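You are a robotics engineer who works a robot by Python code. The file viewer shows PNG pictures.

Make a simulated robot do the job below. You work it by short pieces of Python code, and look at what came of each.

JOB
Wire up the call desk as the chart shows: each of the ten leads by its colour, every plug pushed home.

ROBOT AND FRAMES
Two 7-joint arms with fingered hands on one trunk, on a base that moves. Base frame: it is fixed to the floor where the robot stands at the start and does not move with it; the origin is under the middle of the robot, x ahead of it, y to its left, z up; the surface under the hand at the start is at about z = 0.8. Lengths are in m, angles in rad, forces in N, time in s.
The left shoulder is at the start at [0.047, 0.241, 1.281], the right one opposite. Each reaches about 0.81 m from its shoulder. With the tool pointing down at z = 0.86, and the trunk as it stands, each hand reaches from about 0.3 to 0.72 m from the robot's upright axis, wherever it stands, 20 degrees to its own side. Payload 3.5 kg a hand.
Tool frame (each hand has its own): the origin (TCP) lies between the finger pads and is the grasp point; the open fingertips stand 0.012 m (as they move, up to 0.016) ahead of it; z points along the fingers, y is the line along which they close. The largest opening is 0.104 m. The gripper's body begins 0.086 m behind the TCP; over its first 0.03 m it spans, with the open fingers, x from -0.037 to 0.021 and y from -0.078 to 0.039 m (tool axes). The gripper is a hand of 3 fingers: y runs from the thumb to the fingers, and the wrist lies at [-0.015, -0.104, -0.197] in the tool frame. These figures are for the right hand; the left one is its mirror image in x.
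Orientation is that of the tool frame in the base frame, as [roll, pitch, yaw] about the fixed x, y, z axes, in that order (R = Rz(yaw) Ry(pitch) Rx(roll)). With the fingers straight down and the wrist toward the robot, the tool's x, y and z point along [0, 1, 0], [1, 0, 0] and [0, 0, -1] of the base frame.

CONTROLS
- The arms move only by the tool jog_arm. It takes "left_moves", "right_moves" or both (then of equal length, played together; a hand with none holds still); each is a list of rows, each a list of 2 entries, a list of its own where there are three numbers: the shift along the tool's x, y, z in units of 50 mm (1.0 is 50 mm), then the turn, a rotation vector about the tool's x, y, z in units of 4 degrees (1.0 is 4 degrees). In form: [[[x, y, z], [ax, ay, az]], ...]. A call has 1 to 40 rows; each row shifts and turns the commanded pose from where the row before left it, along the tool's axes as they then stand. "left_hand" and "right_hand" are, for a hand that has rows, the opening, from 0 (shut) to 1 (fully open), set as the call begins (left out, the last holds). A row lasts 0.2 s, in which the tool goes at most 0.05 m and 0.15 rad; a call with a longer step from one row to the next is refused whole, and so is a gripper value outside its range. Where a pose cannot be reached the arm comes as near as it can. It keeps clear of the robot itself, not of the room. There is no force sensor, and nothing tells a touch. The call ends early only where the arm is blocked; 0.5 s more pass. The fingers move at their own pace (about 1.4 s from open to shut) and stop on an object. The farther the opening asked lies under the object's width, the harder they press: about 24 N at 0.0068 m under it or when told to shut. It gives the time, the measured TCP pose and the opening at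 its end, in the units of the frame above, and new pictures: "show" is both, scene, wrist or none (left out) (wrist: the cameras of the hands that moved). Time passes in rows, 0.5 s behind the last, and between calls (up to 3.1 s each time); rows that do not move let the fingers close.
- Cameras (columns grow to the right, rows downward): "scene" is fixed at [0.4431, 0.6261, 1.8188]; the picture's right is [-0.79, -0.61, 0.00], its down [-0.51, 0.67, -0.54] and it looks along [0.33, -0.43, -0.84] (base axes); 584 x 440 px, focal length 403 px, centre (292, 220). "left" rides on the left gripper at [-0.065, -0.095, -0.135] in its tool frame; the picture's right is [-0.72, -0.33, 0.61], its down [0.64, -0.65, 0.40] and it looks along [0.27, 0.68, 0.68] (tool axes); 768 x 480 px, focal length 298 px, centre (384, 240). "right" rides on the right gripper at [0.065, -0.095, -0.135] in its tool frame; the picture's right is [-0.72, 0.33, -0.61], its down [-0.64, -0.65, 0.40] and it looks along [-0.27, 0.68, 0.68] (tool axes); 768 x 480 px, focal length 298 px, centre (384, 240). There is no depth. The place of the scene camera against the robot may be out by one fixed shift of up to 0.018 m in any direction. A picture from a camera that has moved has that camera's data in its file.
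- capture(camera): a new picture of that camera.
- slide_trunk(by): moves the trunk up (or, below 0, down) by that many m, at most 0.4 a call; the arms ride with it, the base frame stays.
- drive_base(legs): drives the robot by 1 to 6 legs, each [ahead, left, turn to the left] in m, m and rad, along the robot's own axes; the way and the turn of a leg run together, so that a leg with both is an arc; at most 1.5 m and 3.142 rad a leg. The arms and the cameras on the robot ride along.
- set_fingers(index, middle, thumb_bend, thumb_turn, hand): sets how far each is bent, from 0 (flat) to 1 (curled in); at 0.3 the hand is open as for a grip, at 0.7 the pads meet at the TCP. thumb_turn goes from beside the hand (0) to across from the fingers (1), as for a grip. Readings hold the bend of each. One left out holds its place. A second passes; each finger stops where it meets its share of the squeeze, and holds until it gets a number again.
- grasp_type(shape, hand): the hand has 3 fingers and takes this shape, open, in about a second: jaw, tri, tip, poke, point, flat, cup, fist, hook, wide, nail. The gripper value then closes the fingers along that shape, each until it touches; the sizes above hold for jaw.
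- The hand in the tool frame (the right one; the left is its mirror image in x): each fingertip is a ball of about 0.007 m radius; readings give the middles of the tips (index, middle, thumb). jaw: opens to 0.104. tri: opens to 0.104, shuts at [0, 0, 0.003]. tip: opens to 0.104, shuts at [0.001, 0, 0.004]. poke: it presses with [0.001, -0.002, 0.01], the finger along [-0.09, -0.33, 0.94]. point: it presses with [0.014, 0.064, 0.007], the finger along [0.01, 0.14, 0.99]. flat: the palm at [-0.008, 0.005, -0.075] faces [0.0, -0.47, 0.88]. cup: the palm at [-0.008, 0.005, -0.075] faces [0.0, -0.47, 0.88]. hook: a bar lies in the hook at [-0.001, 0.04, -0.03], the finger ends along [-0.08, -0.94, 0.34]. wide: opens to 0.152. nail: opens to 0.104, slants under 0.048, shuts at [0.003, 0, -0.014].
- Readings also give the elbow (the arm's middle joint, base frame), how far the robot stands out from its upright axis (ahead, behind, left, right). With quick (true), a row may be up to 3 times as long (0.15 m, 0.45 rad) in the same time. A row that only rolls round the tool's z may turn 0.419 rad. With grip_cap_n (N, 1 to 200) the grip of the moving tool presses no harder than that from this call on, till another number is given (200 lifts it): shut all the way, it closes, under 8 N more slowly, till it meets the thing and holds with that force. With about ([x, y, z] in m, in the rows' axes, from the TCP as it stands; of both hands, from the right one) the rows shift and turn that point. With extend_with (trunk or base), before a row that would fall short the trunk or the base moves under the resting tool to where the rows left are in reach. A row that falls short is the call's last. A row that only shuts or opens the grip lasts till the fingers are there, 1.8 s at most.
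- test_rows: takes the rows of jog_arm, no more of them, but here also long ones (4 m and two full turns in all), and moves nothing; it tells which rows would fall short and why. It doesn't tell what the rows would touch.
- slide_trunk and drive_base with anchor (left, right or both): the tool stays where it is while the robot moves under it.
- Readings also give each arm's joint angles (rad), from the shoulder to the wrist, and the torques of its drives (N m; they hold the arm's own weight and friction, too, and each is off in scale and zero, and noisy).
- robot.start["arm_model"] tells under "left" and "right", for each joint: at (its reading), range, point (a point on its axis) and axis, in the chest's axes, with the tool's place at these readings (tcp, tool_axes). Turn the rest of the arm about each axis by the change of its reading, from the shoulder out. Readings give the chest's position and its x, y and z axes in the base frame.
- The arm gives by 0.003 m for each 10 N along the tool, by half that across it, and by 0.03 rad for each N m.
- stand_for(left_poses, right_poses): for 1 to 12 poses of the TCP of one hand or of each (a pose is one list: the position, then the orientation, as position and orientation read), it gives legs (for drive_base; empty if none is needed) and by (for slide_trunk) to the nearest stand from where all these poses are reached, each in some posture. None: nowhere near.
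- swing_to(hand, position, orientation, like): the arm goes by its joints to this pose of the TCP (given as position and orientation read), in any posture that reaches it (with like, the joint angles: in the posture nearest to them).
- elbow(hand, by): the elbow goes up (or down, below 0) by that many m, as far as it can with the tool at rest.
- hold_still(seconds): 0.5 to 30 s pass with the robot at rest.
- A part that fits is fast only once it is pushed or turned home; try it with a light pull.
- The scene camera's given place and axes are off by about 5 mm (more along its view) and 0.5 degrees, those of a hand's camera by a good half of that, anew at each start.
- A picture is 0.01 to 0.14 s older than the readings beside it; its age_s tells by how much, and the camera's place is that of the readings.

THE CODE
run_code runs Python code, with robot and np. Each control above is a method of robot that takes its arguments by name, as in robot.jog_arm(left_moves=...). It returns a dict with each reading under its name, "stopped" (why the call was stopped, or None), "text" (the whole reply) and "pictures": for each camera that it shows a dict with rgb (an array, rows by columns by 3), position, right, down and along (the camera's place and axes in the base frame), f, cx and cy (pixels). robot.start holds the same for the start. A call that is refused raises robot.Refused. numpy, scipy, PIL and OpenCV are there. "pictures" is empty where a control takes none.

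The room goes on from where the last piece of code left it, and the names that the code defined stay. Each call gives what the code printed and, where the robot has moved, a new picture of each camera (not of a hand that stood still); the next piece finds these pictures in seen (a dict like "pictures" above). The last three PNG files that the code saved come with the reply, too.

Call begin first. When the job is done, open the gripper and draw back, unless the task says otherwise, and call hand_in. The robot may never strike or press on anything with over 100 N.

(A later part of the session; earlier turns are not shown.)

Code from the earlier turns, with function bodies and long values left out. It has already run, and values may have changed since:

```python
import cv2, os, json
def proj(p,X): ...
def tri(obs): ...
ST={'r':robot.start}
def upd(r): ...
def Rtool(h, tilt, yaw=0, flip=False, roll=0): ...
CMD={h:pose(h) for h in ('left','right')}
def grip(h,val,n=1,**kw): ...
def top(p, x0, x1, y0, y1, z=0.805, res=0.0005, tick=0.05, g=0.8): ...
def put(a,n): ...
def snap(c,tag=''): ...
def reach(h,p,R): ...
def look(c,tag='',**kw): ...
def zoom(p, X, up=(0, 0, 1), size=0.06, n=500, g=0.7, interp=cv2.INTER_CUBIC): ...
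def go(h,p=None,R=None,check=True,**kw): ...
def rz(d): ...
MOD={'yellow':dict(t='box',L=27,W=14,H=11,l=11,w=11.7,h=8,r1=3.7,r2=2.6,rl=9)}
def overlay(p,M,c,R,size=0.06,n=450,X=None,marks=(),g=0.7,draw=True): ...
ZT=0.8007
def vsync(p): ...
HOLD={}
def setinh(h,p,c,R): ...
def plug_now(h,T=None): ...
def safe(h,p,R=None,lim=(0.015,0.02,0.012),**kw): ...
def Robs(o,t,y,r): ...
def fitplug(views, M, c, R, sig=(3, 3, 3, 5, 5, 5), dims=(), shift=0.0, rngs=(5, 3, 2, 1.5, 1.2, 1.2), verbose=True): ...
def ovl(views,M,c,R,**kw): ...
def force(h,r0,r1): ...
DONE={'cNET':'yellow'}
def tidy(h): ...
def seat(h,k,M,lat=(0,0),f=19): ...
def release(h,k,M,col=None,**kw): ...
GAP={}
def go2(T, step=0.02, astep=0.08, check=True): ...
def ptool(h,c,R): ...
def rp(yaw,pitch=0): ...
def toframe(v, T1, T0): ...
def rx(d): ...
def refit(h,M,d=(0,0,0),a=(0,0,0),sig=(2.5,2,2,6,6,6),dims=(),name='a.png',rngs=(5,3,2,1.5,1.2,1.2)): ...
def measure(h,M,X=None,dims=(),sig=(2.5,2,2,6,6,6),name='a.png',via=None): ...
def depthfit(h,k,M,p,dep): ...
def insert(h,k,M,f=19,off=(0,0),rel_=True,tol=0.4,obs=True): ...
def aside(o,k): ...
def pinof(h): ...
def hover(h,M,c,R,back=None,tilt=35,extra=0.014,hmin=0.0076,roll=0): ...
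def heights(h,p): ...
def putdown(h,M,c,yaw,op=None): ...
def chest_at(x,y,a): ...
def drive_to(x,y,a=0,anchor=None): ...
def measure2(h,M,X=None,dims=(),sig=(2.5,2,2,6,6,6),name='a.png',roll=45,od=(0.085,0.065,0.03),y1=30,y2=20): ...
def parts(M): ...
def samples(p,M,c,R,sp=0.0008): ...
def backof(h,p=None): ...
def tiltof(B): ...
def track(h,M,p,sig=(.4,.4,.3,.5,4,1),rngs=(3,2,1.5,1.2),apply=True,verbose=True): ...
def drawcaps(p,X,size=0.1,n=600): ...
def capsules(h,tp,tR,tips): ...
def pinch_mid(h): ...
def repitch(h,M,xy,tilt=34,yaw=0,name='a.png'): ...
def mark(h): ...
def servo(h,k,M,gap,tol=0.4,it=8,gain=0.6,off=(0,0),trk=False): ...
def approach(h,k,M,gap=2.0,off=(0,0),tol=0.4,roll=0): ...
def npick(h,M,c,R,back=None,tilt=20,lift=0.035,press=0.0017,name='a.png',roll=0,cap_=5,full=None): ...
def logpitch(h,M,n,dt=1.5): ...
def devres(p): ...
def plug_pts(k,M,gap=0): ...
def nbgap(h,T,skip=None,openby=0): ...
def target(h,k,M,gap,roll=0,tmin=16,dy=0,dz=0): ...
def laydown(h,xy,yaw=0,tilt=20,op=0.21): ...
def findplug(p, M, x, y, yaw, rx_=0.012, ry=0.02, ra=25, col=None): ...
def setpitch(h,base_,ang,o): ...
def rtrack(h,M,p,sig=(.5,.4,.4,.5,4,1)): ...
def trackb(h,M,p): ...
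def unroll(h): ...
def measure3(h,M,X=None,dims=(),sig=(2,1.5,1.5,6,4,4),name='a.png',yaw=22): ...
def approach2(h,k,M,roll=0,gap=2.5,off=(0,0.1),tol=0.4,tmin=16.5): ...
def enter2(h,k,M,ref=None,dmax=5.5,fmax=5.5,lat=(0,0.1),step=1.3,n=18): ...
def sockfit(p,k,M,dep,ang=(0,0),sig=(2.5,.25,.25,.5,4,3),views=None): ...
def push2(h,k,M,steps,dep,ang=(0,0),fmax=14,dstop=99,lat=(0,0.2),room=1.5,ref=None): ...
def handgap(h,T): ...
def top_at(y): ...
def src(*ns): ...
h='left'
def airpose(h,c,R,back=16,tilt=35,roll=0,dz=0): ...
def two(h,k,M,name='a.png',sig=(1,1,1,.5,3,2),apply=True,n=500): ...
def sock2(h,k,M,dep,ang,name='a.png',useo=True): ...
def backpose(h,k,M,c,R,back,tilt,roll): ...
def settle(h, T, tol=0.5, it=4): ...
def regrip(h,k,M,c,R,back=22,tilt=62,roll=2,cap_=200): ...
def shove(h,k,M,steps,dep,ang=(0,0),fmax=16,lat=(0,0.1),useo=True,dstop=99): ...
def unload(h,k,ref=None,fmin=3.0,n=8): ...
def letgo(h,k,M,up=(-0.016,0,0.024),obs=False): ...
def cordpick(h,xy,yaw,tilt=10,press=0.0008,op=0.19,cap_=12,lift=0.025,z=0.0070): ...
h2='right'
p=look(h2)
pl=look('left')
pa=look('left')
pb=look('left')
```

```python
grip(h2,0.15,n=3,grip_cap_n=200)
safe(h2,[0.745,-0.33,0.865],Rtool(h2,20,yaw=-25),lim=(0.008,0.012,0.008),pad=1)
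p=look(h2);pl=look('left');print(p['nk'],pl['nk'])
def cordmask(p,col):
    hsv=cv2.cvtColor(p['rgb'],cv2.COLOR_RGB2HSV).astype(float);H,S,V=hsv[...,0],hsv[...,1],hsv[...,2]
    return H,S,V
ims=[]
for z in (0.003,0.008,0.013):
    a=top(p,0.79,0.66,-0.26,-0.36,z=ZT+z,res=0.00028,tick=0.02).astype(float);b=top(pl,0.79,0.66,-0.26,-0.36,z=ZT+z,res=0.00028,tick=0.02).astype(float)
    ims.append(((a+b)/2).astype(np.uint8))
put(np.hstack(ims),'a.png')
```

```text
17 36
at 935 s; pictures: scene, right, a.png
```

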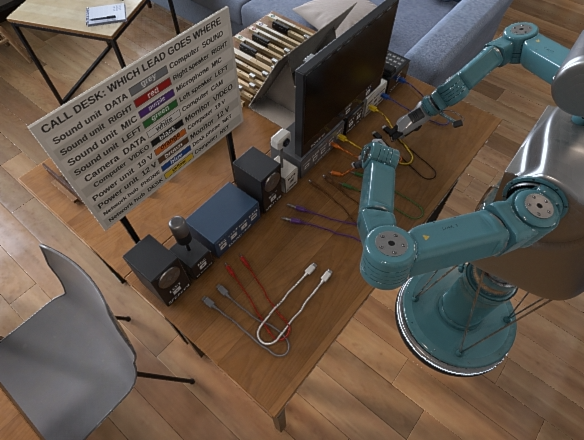

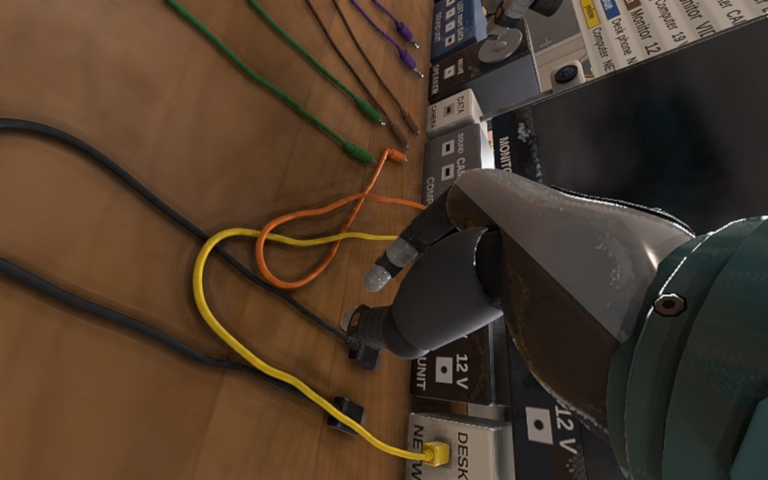

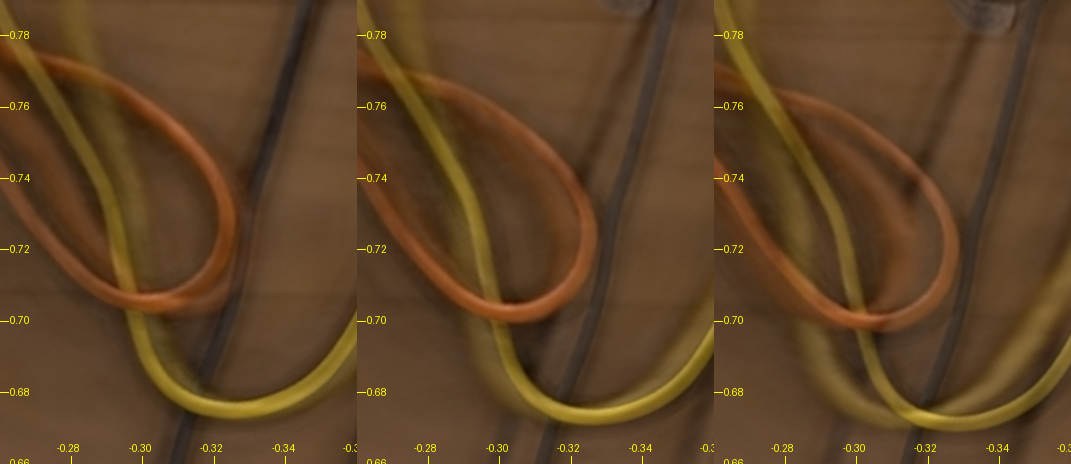

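```python
safe(h2,[0.76,-0.46,0.93],Robs(h2,40,-15,0),lim=(0.008,0.012,0.008))
safe(h,[0.835,-0.17,0.885],Rtool(h,35),grip=0.16,lim=(0.008,0.012,0.008),pad=1);tidy(h)
pl=look(h);vsync(pl);pr=look(h2)
ims=[]
for z in (0.02,0.027,0.034):
    a=top(pr,0.90,0.78,-0.16,-0.27,z=ZT+z,res=0.00028,tick=0.02).astype(float);b=top(pl,0.90,0.78,-0.16,-0.27,z=ZT+z,res=0.00028,tick=0.02).astype(float)
    ims.append(((a+b)/2).astype(np.uint8))
put(np.hstack(ims),'a.png');print(ST['r']['left_joint angles'])
```

```text
elbow left [1.1, 0.649, -1.025, 1.81, -2.086, 0.93, 2.342]
[1.1, 0.649, -1.025, 1.81, -2.086, 0.93, 2.342]
at 940 s; pictures: scene, right, left, a.png
```

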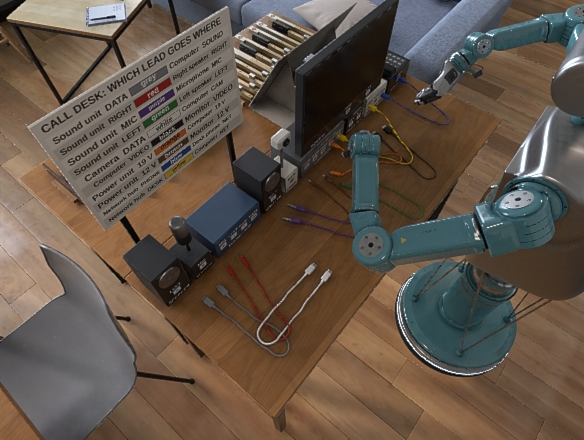

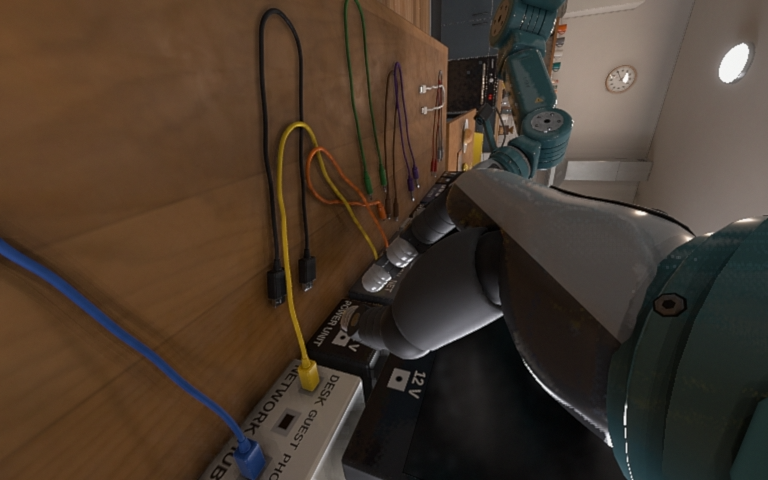

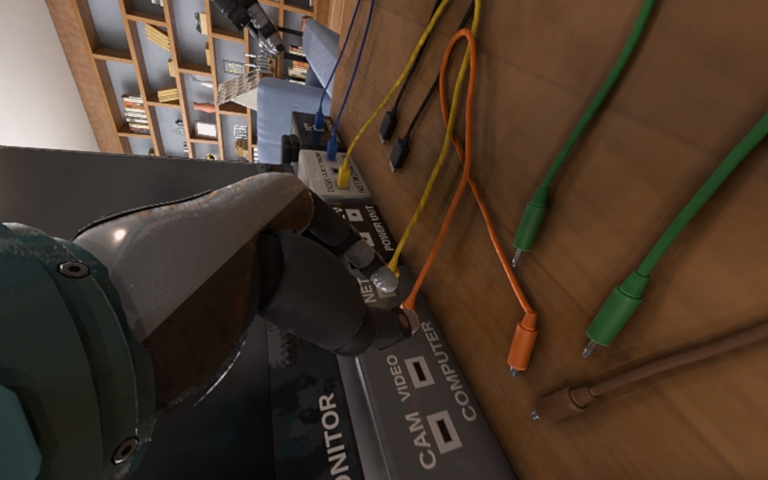

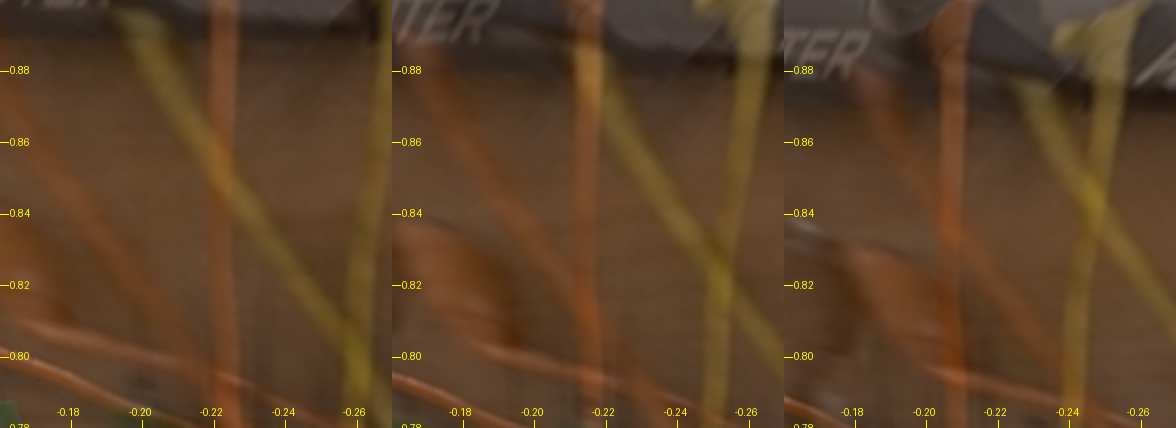

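```python
Rg=Rtool(h,30,yaw=10)
safe(h,[0.833,-0.208,0.86],Rg,lim=(0.008,0.012,0.008),pad=1);p=look(h);vsync(p)
go(h,[0.845,-0.207,0.8175],Rg,step=0.008,pad=1)
r=grip(h,0,n=5,grip_cap_n=8);print(r['left_fingertips']);p1=look(h)
go(h,[0.815,-0.215,0.855],step=0.008,pad=1);p2=look(h);pr1=look(h2)
go(h,[0.77,-0.25,0.92],step=0.01,pad=1);p3=look(h);pr2=look(h2);print(ST['r']['left_fingertips'])
put(np.vstack([np.hstack([zoom(q,q['tool'][0],size=0.08,n=400)['rgb'] for q in (p1,p2,p3)]),np.hstack([zoom(q,[0.79,-0.25,0.87],size=0.26,n=600)['rgb'] for q in (pr1,pr2)])]),'a.png')
```

```text
[[-0.0022, 0.0025, 0.0035], [0.0087, -0.0033, -0.0559], [0.0005, -0.0065, 0.0038]]
[[-0.0025, 0.002, 0.0041], [0.0092, -0.0016, -0.0593], [0.001, -0.0074, 0.0033]]
at 949 s; pictures: scene, left, a.png
```

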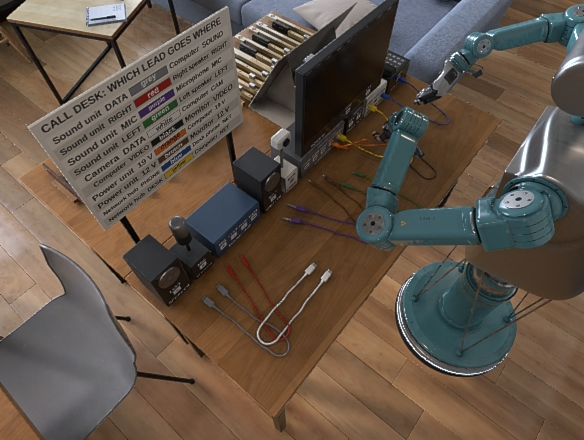

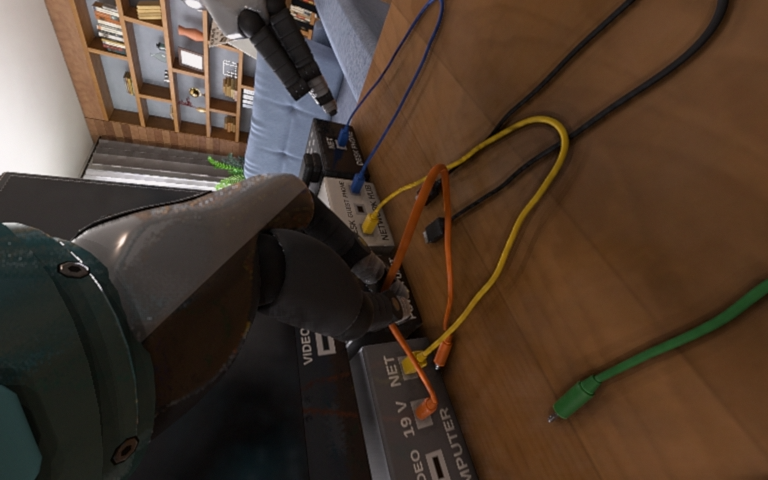

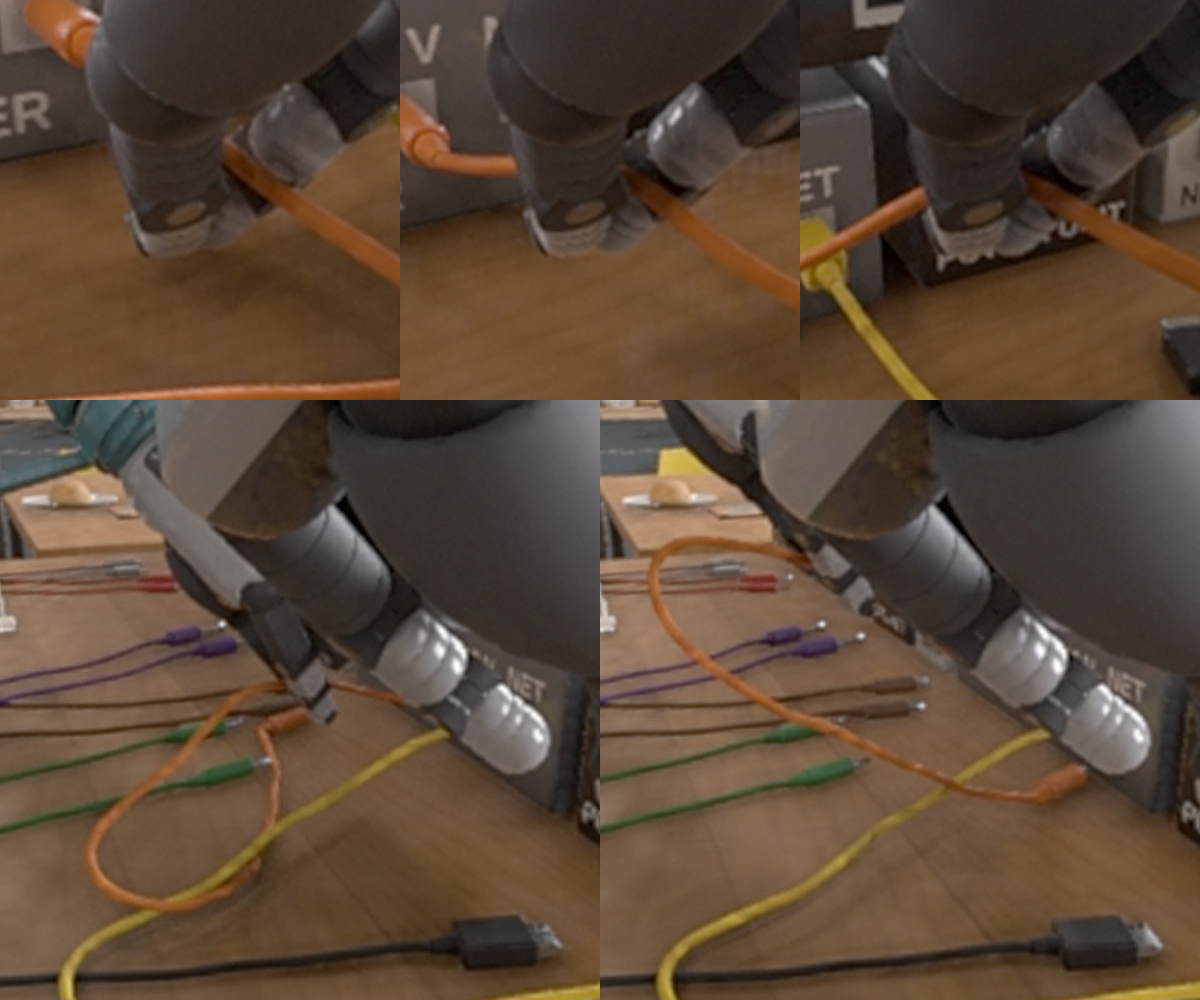

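```python
safe(h2,[0.76,-0.52,0.93],Robs(h2,40,-35,0),lim=(0.008,0.012,0.008))
r0=ST['r']
safe(h,[0.745,-0.30,0.98],step=0.01,pad=1);pr1=look(h2);print(np.round(force(h,r0,ST['r'])[0],1))
safe(h,[0.745,-0.33,1.04],step=0.01,pad=1);pr2=look(h2);print(np.round(force(h,r0,ST['r'])[0],1));print(ST['r']['left_fingertips'])
put(np.hstack([zoom(q,[0.79,-0.29,0.92],size=0.33,n=600)['rgb'] for q in (pr1,pr2)]),'a.png')
```

```text
[ 1.8 -0.5 -0.5]
[ 2.3  2.3 -1.5]
[[-0.0036, -0.0028, 0.0015], [0.0092, -0.0016, -0.0593], [0.0011, -0.0098, 0.0036]]
at 955 s; pictures: scene, right, left, a.png
```

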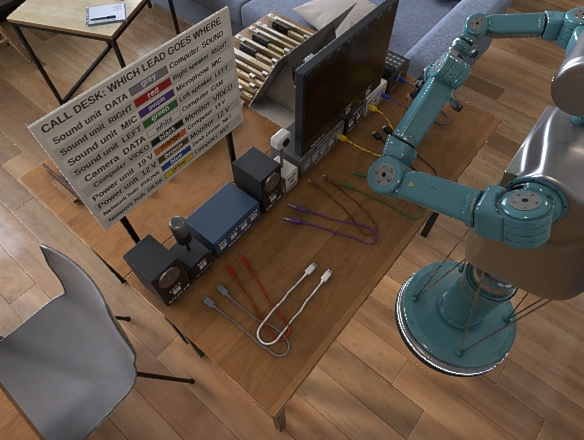

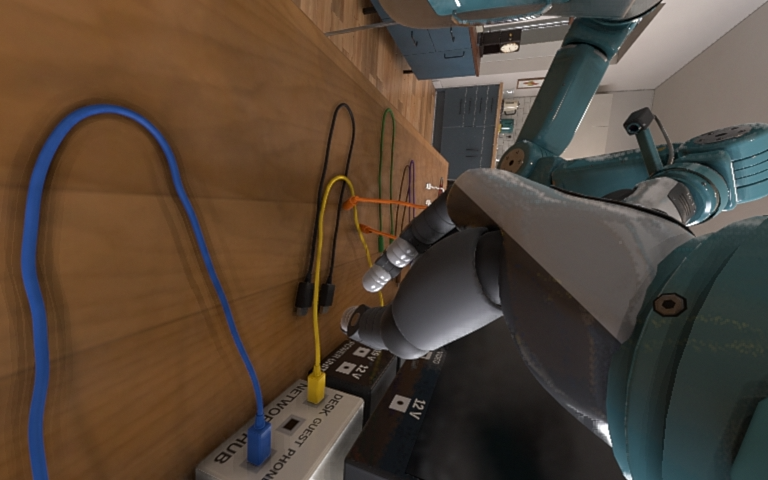

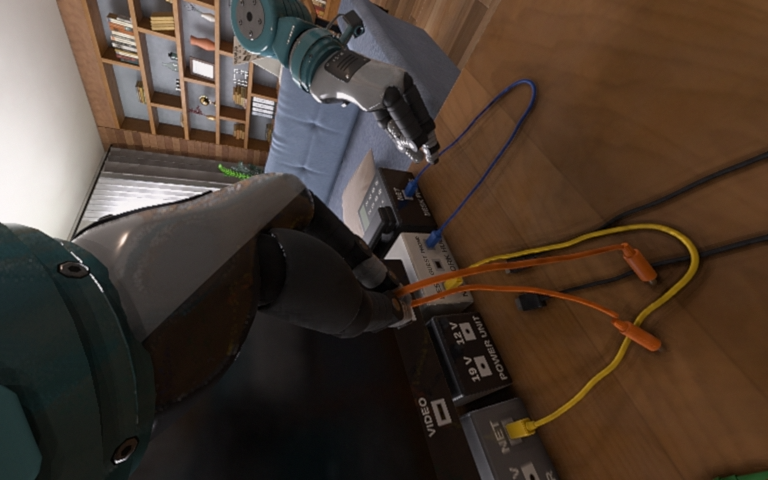

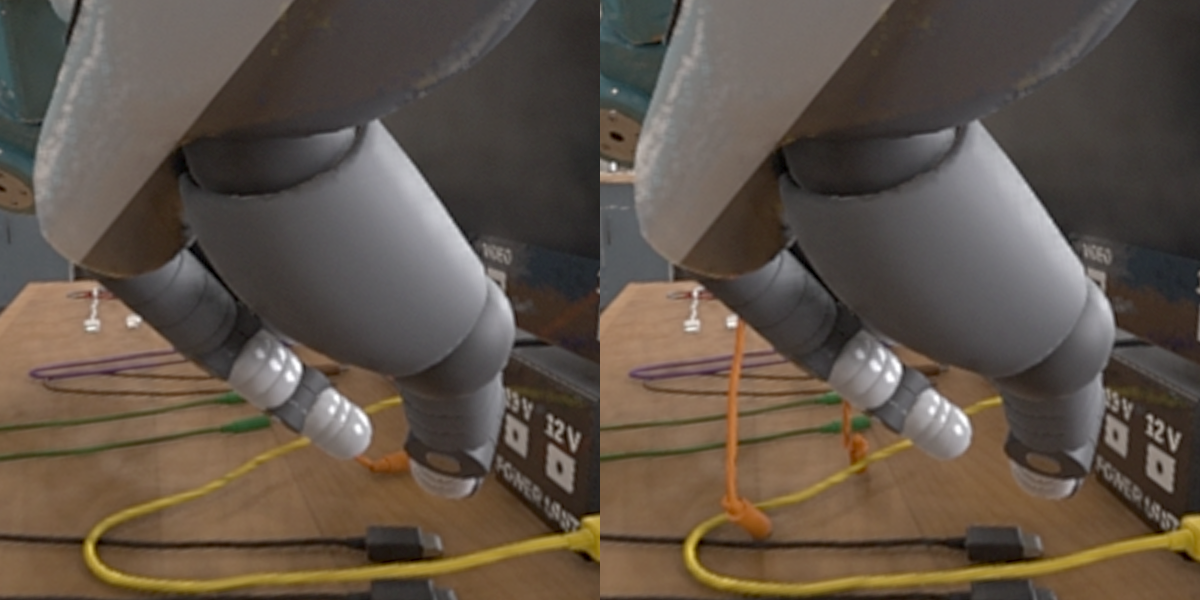

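```python
DONE.pop('c19',None);GAP.pop('c19',None)
safe(h,[0.72,-0.27,1.12],step=0.012,pad=1)
safe(h2,[0.78,-0.46,0.92],Robs(h2,45,-5,0),lim=(0.008,0.012,0.008),pad=3)
upd(robot.hold_still(seconds=1.5))
pr=look(h2);pl=look(h);print(pr['nk'],pl['nk'],ST['r']['left_joint angles'],ST['r']['left_fingertips'])
put(np.hstack([zoom(pr,[0.72,-0.27,0.92],size=0.3,n=600)['rgb'],zoom(pl,[0.72,-0.27,0.88],size=0.25,n=600,up=(1,0,0))['rgb']]),'a.png')
```

```text
31 0 [1.485, 0.105, -0.709, 2.028, -2.154, 1.869, 3.014] [[-0.0036, -0.0028, 0.0015], [0.0092, -0.0016, -0.0593], [0.0016, -0.0085, 0.0039]]
at 964 s; pictures: scene, right, left, a.png
```

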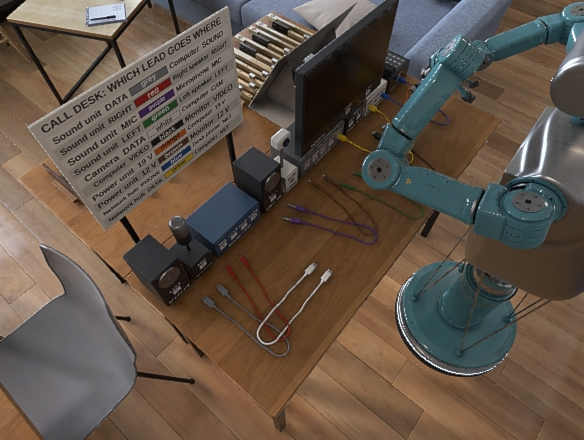

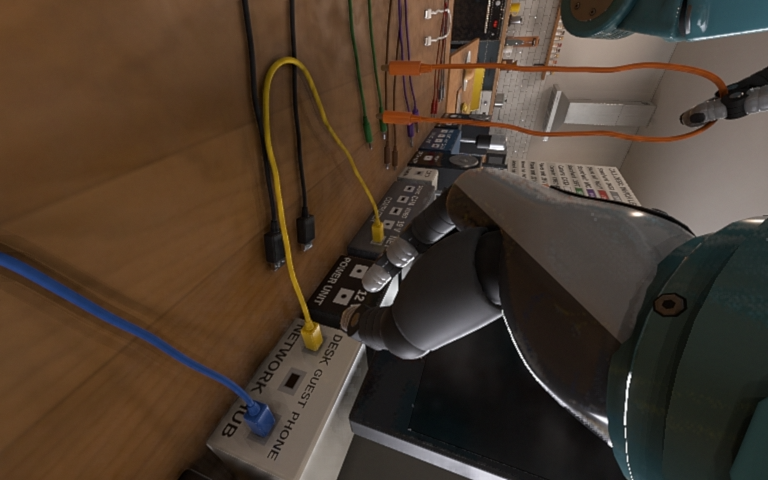

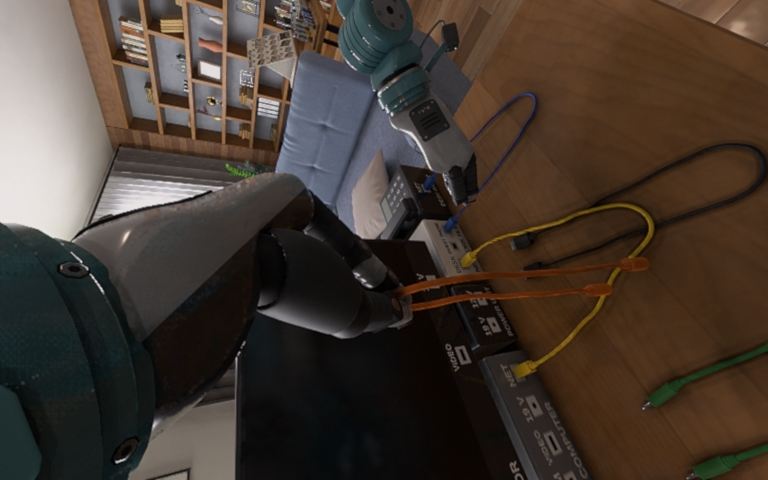

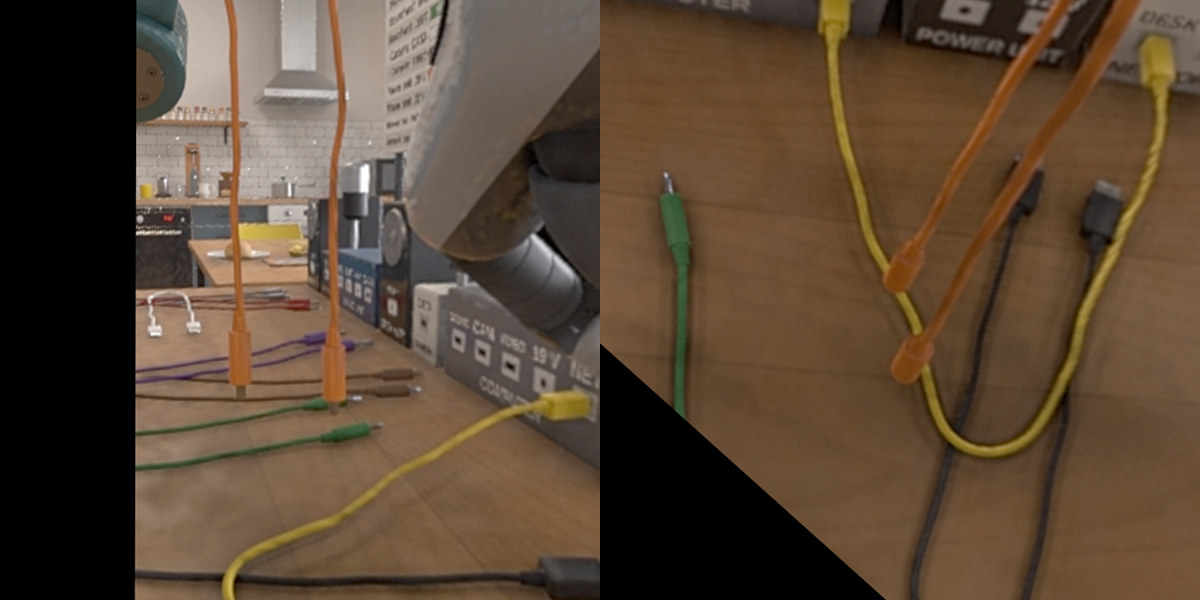

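```python
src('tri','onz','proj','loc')
R_=Rtool(h2,-28,yaw=-85);print(R_,reach(h2,[0.69,-0.28,0.87],R_))
put(cv2.resize(pr['rgb'][20:180,330:530],None,fx=5,fy=5,interpolation=cv2.INTER_CUBIC),'a.png')
put(cv2.resize(pl['rgb'][220:340,550:700],None,fx=6,fy=6,interpolation=cv2.INTER_CUBIC),'b.png')
```

```text
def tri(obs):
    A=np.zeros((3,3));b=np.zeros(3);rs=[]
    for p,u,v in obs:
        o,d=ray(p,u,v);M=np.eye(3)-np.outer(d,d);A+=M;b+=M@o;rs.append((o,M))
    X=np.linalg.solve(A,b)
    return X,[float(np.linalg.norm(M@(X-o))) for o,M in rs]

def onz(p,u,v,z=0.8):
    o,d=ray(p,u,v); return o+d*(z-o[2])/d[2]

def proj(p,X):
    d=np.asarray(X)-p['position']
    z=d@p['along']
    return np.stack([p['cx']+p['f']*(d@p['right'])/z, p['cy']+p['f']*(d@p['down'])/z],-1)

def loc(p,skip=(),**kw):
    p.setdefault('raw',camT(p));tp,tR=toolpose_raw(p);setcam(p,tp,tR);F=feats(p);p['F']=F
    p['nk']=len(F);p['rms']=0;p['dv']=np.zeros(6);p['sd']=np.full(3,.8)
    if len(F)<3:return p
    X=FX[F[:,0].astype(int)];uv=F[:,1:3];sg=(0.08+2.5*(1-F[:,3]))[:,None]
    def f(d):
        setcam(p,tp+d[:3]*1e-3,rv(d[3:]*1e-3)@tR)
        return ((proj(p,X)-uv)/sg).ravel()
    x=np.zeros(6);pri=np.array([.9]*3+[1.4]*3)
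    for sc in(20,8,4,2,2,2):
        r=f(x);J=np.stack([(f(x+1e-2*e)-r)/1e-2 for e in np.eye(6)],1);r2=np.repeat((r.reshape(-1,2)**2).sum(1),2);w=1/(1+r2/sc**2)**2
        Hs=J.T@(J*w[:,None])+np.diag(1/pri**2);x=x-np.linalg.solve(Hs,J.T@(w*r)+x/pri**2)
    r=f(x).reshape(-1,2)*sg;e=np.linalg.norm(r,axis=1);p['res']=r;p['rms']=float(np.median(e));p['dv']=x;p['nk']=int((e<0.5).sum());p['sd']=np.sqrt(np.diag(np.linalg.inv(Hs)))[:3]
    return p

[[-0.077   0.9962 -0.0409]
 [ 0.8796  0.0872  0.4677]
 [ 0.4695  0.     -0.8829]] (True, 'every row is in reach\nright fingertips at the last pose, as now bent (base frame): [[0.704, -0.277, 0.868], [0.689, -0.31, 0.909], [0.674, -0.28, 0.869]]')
at 967 s; pictures: scene, a.png, b.png
```

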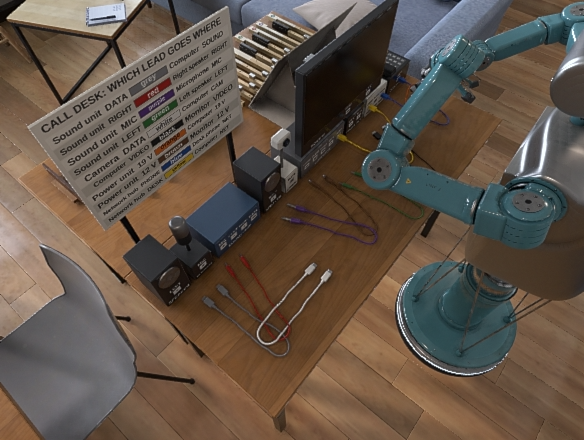

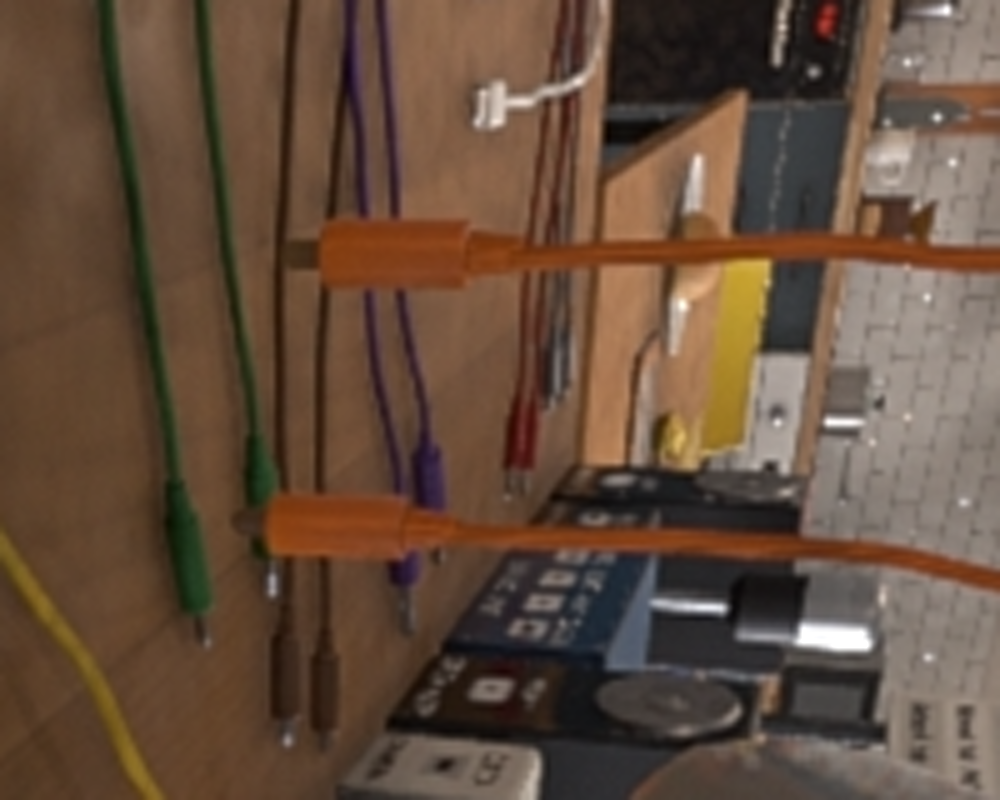

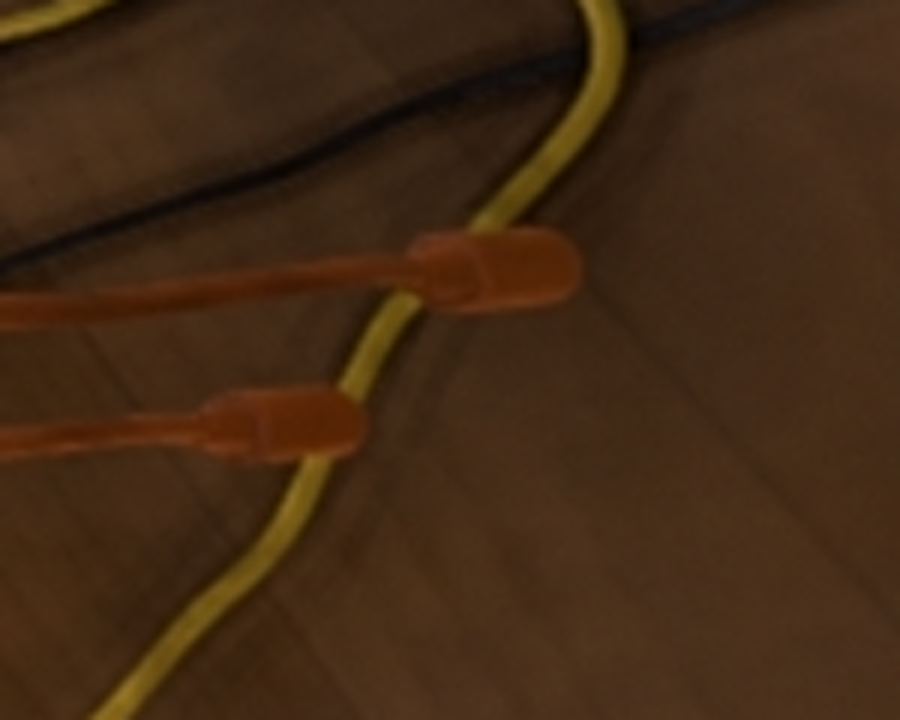

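```python
c,e=tri([(pr,330+322/5,20+255/5),(pl,550+545/6,220+270/6)]);print(c,e)
c2,e=tri([(pr,330+266/5,20+525/5),(pl,550+335/6,220+425/6)]);print(c2,e)
def hangR(yaw): return rz(yaw)@rp(0,90)
R=hangR(-85);M=MOD['orange']
m,c,R=fitplug([pr,pl],M,c,R,sig=(3,3,3,.5,3,3),shift=[0,1.0],rngs=(4,3,2,1.5,1.2))
def airpose2(h,c,R,back,tilt,dz=0):
    Rg=R@Rtool(h,tilt);return c-R[:,0]*back*1e-3+Rg[:,2]*dz*1e-3-Rg@pinof(h),Rg
T=airpose2(h2,c,R,19,60);print(T)
safe(h2,T[0]+[-0.01,-0.10,0.05],Rtool(h2,0,yaw=-55),lim=(0.008,0.012,0.01))
safe(h2,T[0]+[0,-0.04,0.005],T[1],grip=0.22,lim=(0.008,0.012,0.01),pad=2)
p=look(h2);pl=look(h);print(p['nk'],ST['r']['right_joint angles'])
m,c,R=fitplug([p,pr,pl],M,c,R,sig=(3,3,3,.5,3,3),shift=[0,0.5,1.0],rngs=(4,3,2,1.5,1.2))
put(ovl([p,pr,pl],M,c,R,n=400),'a.png')
```

```text
[ 0.6894 -0.2712  0.8788] [4.1698251842924735e-05, 4.169825184299986e-05]
[ 0.7367 -0.271   0.8649] [0.0018163863913551617, 0.0018163863913551303]
fit c [ 0.6894 -0.2713  0.8798] rpy [ -1.4  87.7 -86.4] n 200 q 0.69 sd [0.3 0.2 0.9 0.  0.6 0.4] {} sh [0.  0.6]
(array([ 0.69  , -0.2722,  0.902 ]), array([[-0.0767,  0.9962, -0.0414],
       [ 0.8819,  0.0871,  0.4634],
       [ 0.4652, -0.001 , -0.8852]]))
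27 [1.436, 0.841, -1.539, 2.375, 0.623, -1.119, 1.766]
fit c [ 0.6894 -0.2697  0.8791] rpy [  5.3  87.8 -79.7] n 314 q 0.29 sd [0.6 0.5 1.1 0.  1.9 0.6] {} sh [0.  0.3 1.1]
at 976 s; pictures: scene, right, a.png
```

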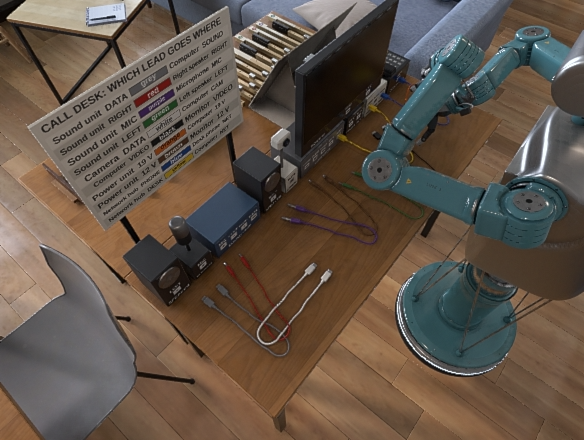

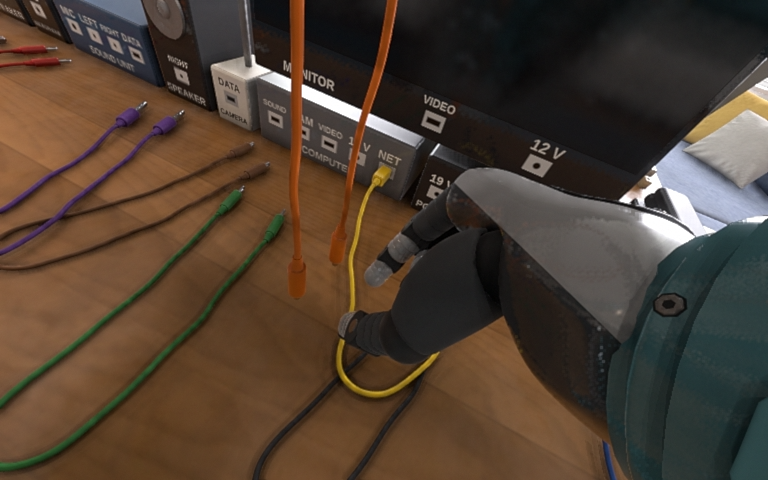

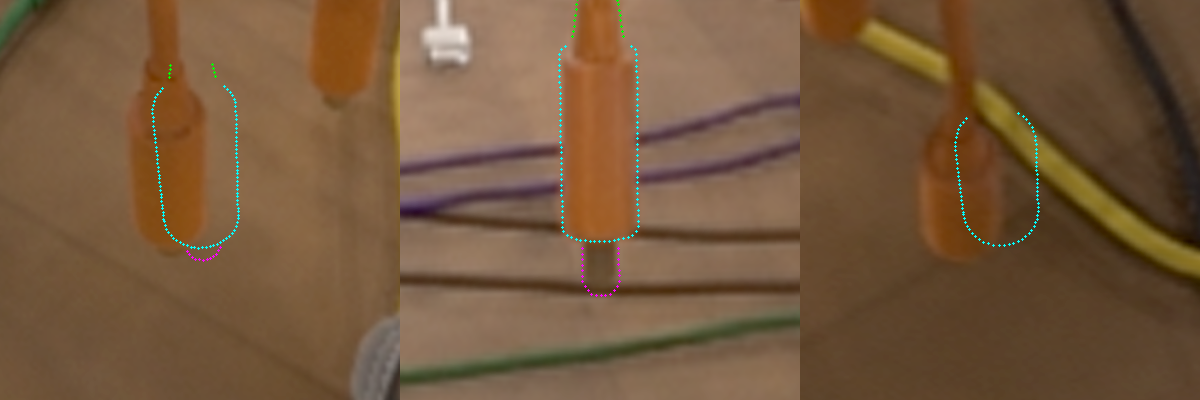

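```python
def ocent(p,X,r=14):
    u=proj(p,X).astype(int);a=p['rgb'][u[1]-r:u[1]+r,u[0]-2*r:u[0]+2*r].astype(float)
    m=np.clip((a[...,0]-a[...,2])/(a.sum(2)+1)-0.36,0,1);
    return (m.sum(0)@np.arange(4*r))/m.sum()-2*r
X=c-R[:,0]*0.014
for j in range(3):
    v=[]
    for i in range(6):
        upd(robot.hold_still(seconds=0.6));v.append(round(ocent(snap(h2),X),1))
    print(ST['r']['clock'],v)
    if j<2:upd(robot.hold_still(seconds=6))
```

```text
979.5 [np.float64(-12.4), np.float64(-12.5), np.float64(-12.8), np.float64(-12.5), np.float64(-12.4), np.float64(-12.6)]
989.1 [np.float64(-12.6), np.float64(-12.5), np.float64(-12.5), np.float64(-12.6), np.float64(-12.6), np.float64(-12.7)]
998.7 [np.float64(-12.9), np.float64(-12.3), np.float64(-12.7), np.float64(-12.4), np.float64(-12.6), np.float64(-12.5)]
at 999 s; pictures: scene
```

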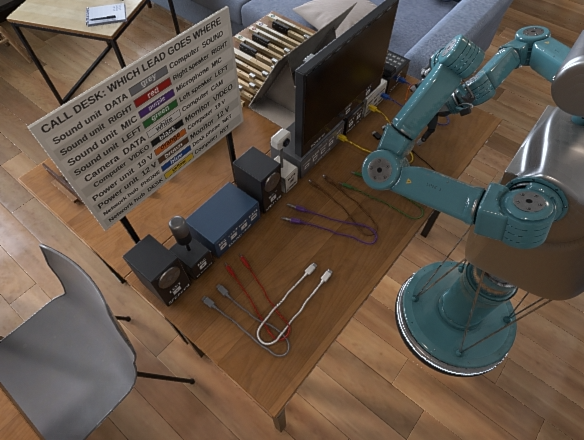

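```python
p=look(h2);pl=look(h);vsync(p)
m,c,R=fitplug([p,pl],M,c+[0,0.006,0],hangR(-85),sig=(2,3,3,.5,2,2),shift=[0,1.0],rngs=(5,4,3,2,1.5,1.2))
T=airpose2(h2,c,R,19,60)
go(h2,T[0]+[0,-0.022,-0.012],T[1],step=0.008,pad=2);p2=look(h2);vsync(p2)
m,c,R=fitplug([p2,p,pl],M,c,R,sig=(2,2,2,.5,2,2),shift=[0,0.3,1.0],rngs=(4,3,2,1.5,1.2),dims=('L',))
put(ovl([p2,p,pl],m,c,R,n=400),'a.png')
```

```text
fit c [ 0.6893 -0.2638  0.8749] rpy [119.9  88.8  34.9] n 183 q 0.70 sd [1.  0.5 0.3 0.  0.4 0.5] {} sh [0.  1.5]
fit c [ 0.69   -0.2637  0.8738] rpy [115.7  88.8  30.7] n 308 q 0.71 sd [1.  0.5 0.2 0.  0.3 0.6] {'L': 28.1} sh [0.  0.3 1.2]
at 1000 s; pictures: scene, right, a.png
```

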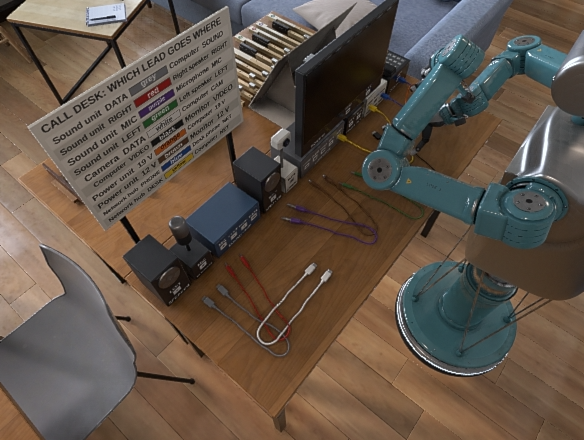

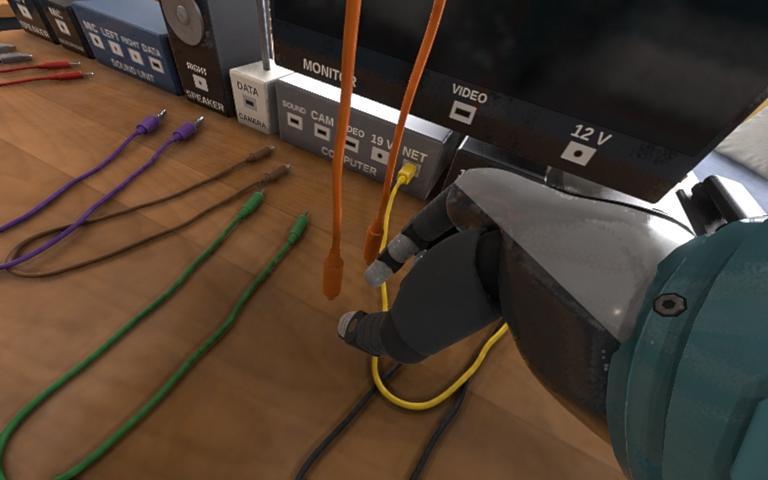

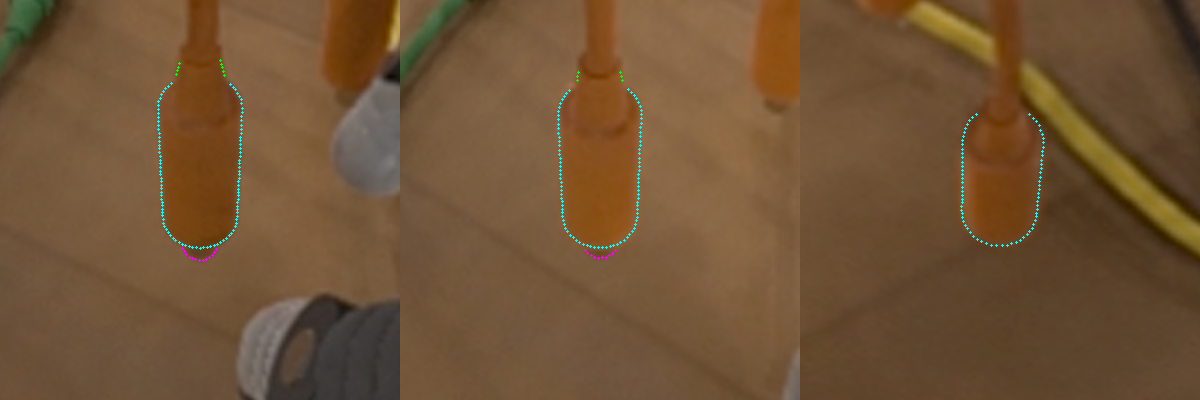

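```python
def take(h,M,c,R,back=19,tilt=60,cap_=12,name='a.png',dz=0):
    T=airpose2(h,c,R,back,tilt,dz)
    go(h,T[0]-R[:,2]*-0.003,T[1],step=0.006,pad=1);p=look(h)
    if p['nk']>=8:vsync(p)
    go(h,*T,step=0.002,pad=1);p0,e=settle(h,T,tol=0.35);print('err',np.round(R.T@e,2),p0['nk'])
    r=grip(h,0,n=6,grip_cap_n=cap_);p1=look(h);setinh(h,p1,c,R);HOLD[h]=M
    print('w',r[h+'_gripper_width'],r[h+'_fingertips'][0],r[h+'_fingertips'][2])
    if name:put(np.hstack([overlay(q,M,c,R,n=450) for q in (p0,p1)]),name)
    return p0,p1
print(R)
p0,p1=take(h2,M,c,R)
```

```text
[[ 0.0184  0.996   0.0872]
 [ 0.0109  0.087  -0.9961]
 [-0.9998  0.0192 -0.0093]]
err [0.22 0.11 0.41] 32
w 0.0082 [0.0018, 0.0098, 0.0042] [0.0002, -0.011, 0.0022]
at 1007 s; pictures: scene, right, a.png
```

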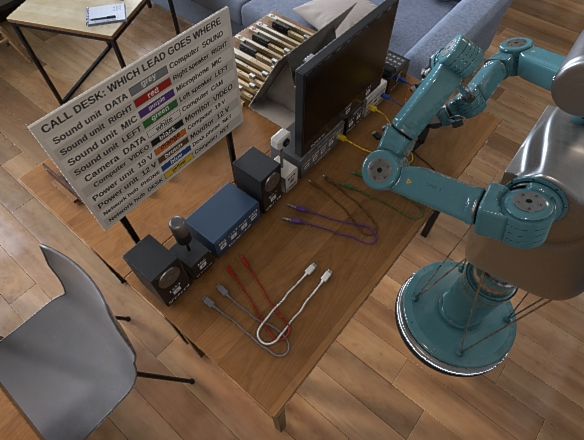

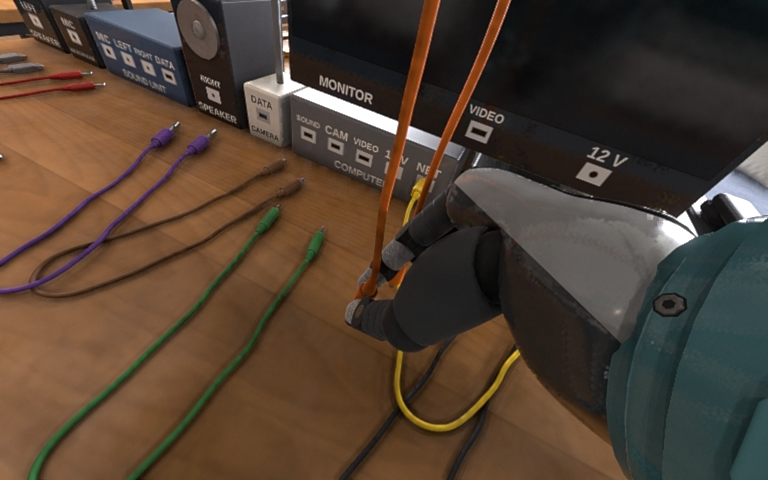

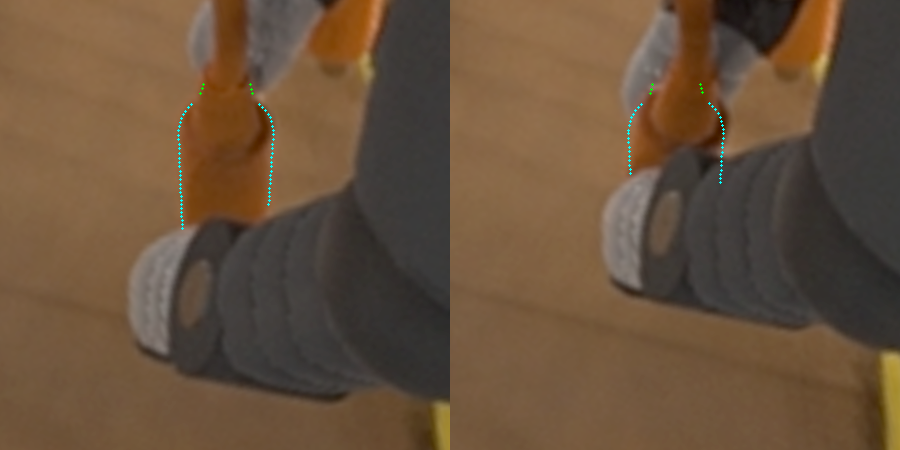

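```python
def wq(h): r=ST['r'];t=r[h+'_fingertips'];return r[h+'_gripper_width'],t[0],t[2]
refA=p1
cA,RA=plug_now(h2)
L0=CMD[h]
# carry: ring over the free spot, plug A comes up level
go2({h:(L0[0]+[0.095,0.105,-0.03],L0[1]),h2:ptool(h2,[0.78,-0.27,0.90],rp(-50,55))},step=0.008,astep=0.04);print(wq(h2))
upd(robot.hold_still(seconds=2.5))
pl=look(h);pr=look(h2)
go(h,CMD[h][0]+[0,0,-0.035],step=0.008,pad=2);pr2=look(h2);print(wq(h2))
put(np.hstack([zoom(q,[0.83,-0.165,0.83],size=0.2,n=500)['rgb'] for q in (pr,pr2)]),'a.png')
```

```text
(0.0081, [0.0018, 0.0098, 0.0042], [0.0016, -0.011, 0.0033])
(0.0081, [0.0018, 0.0098, 0.0042], [0.0016, -0.011, 0.0033])
at 1016 s; pictures: scene, right, left, a.png
```

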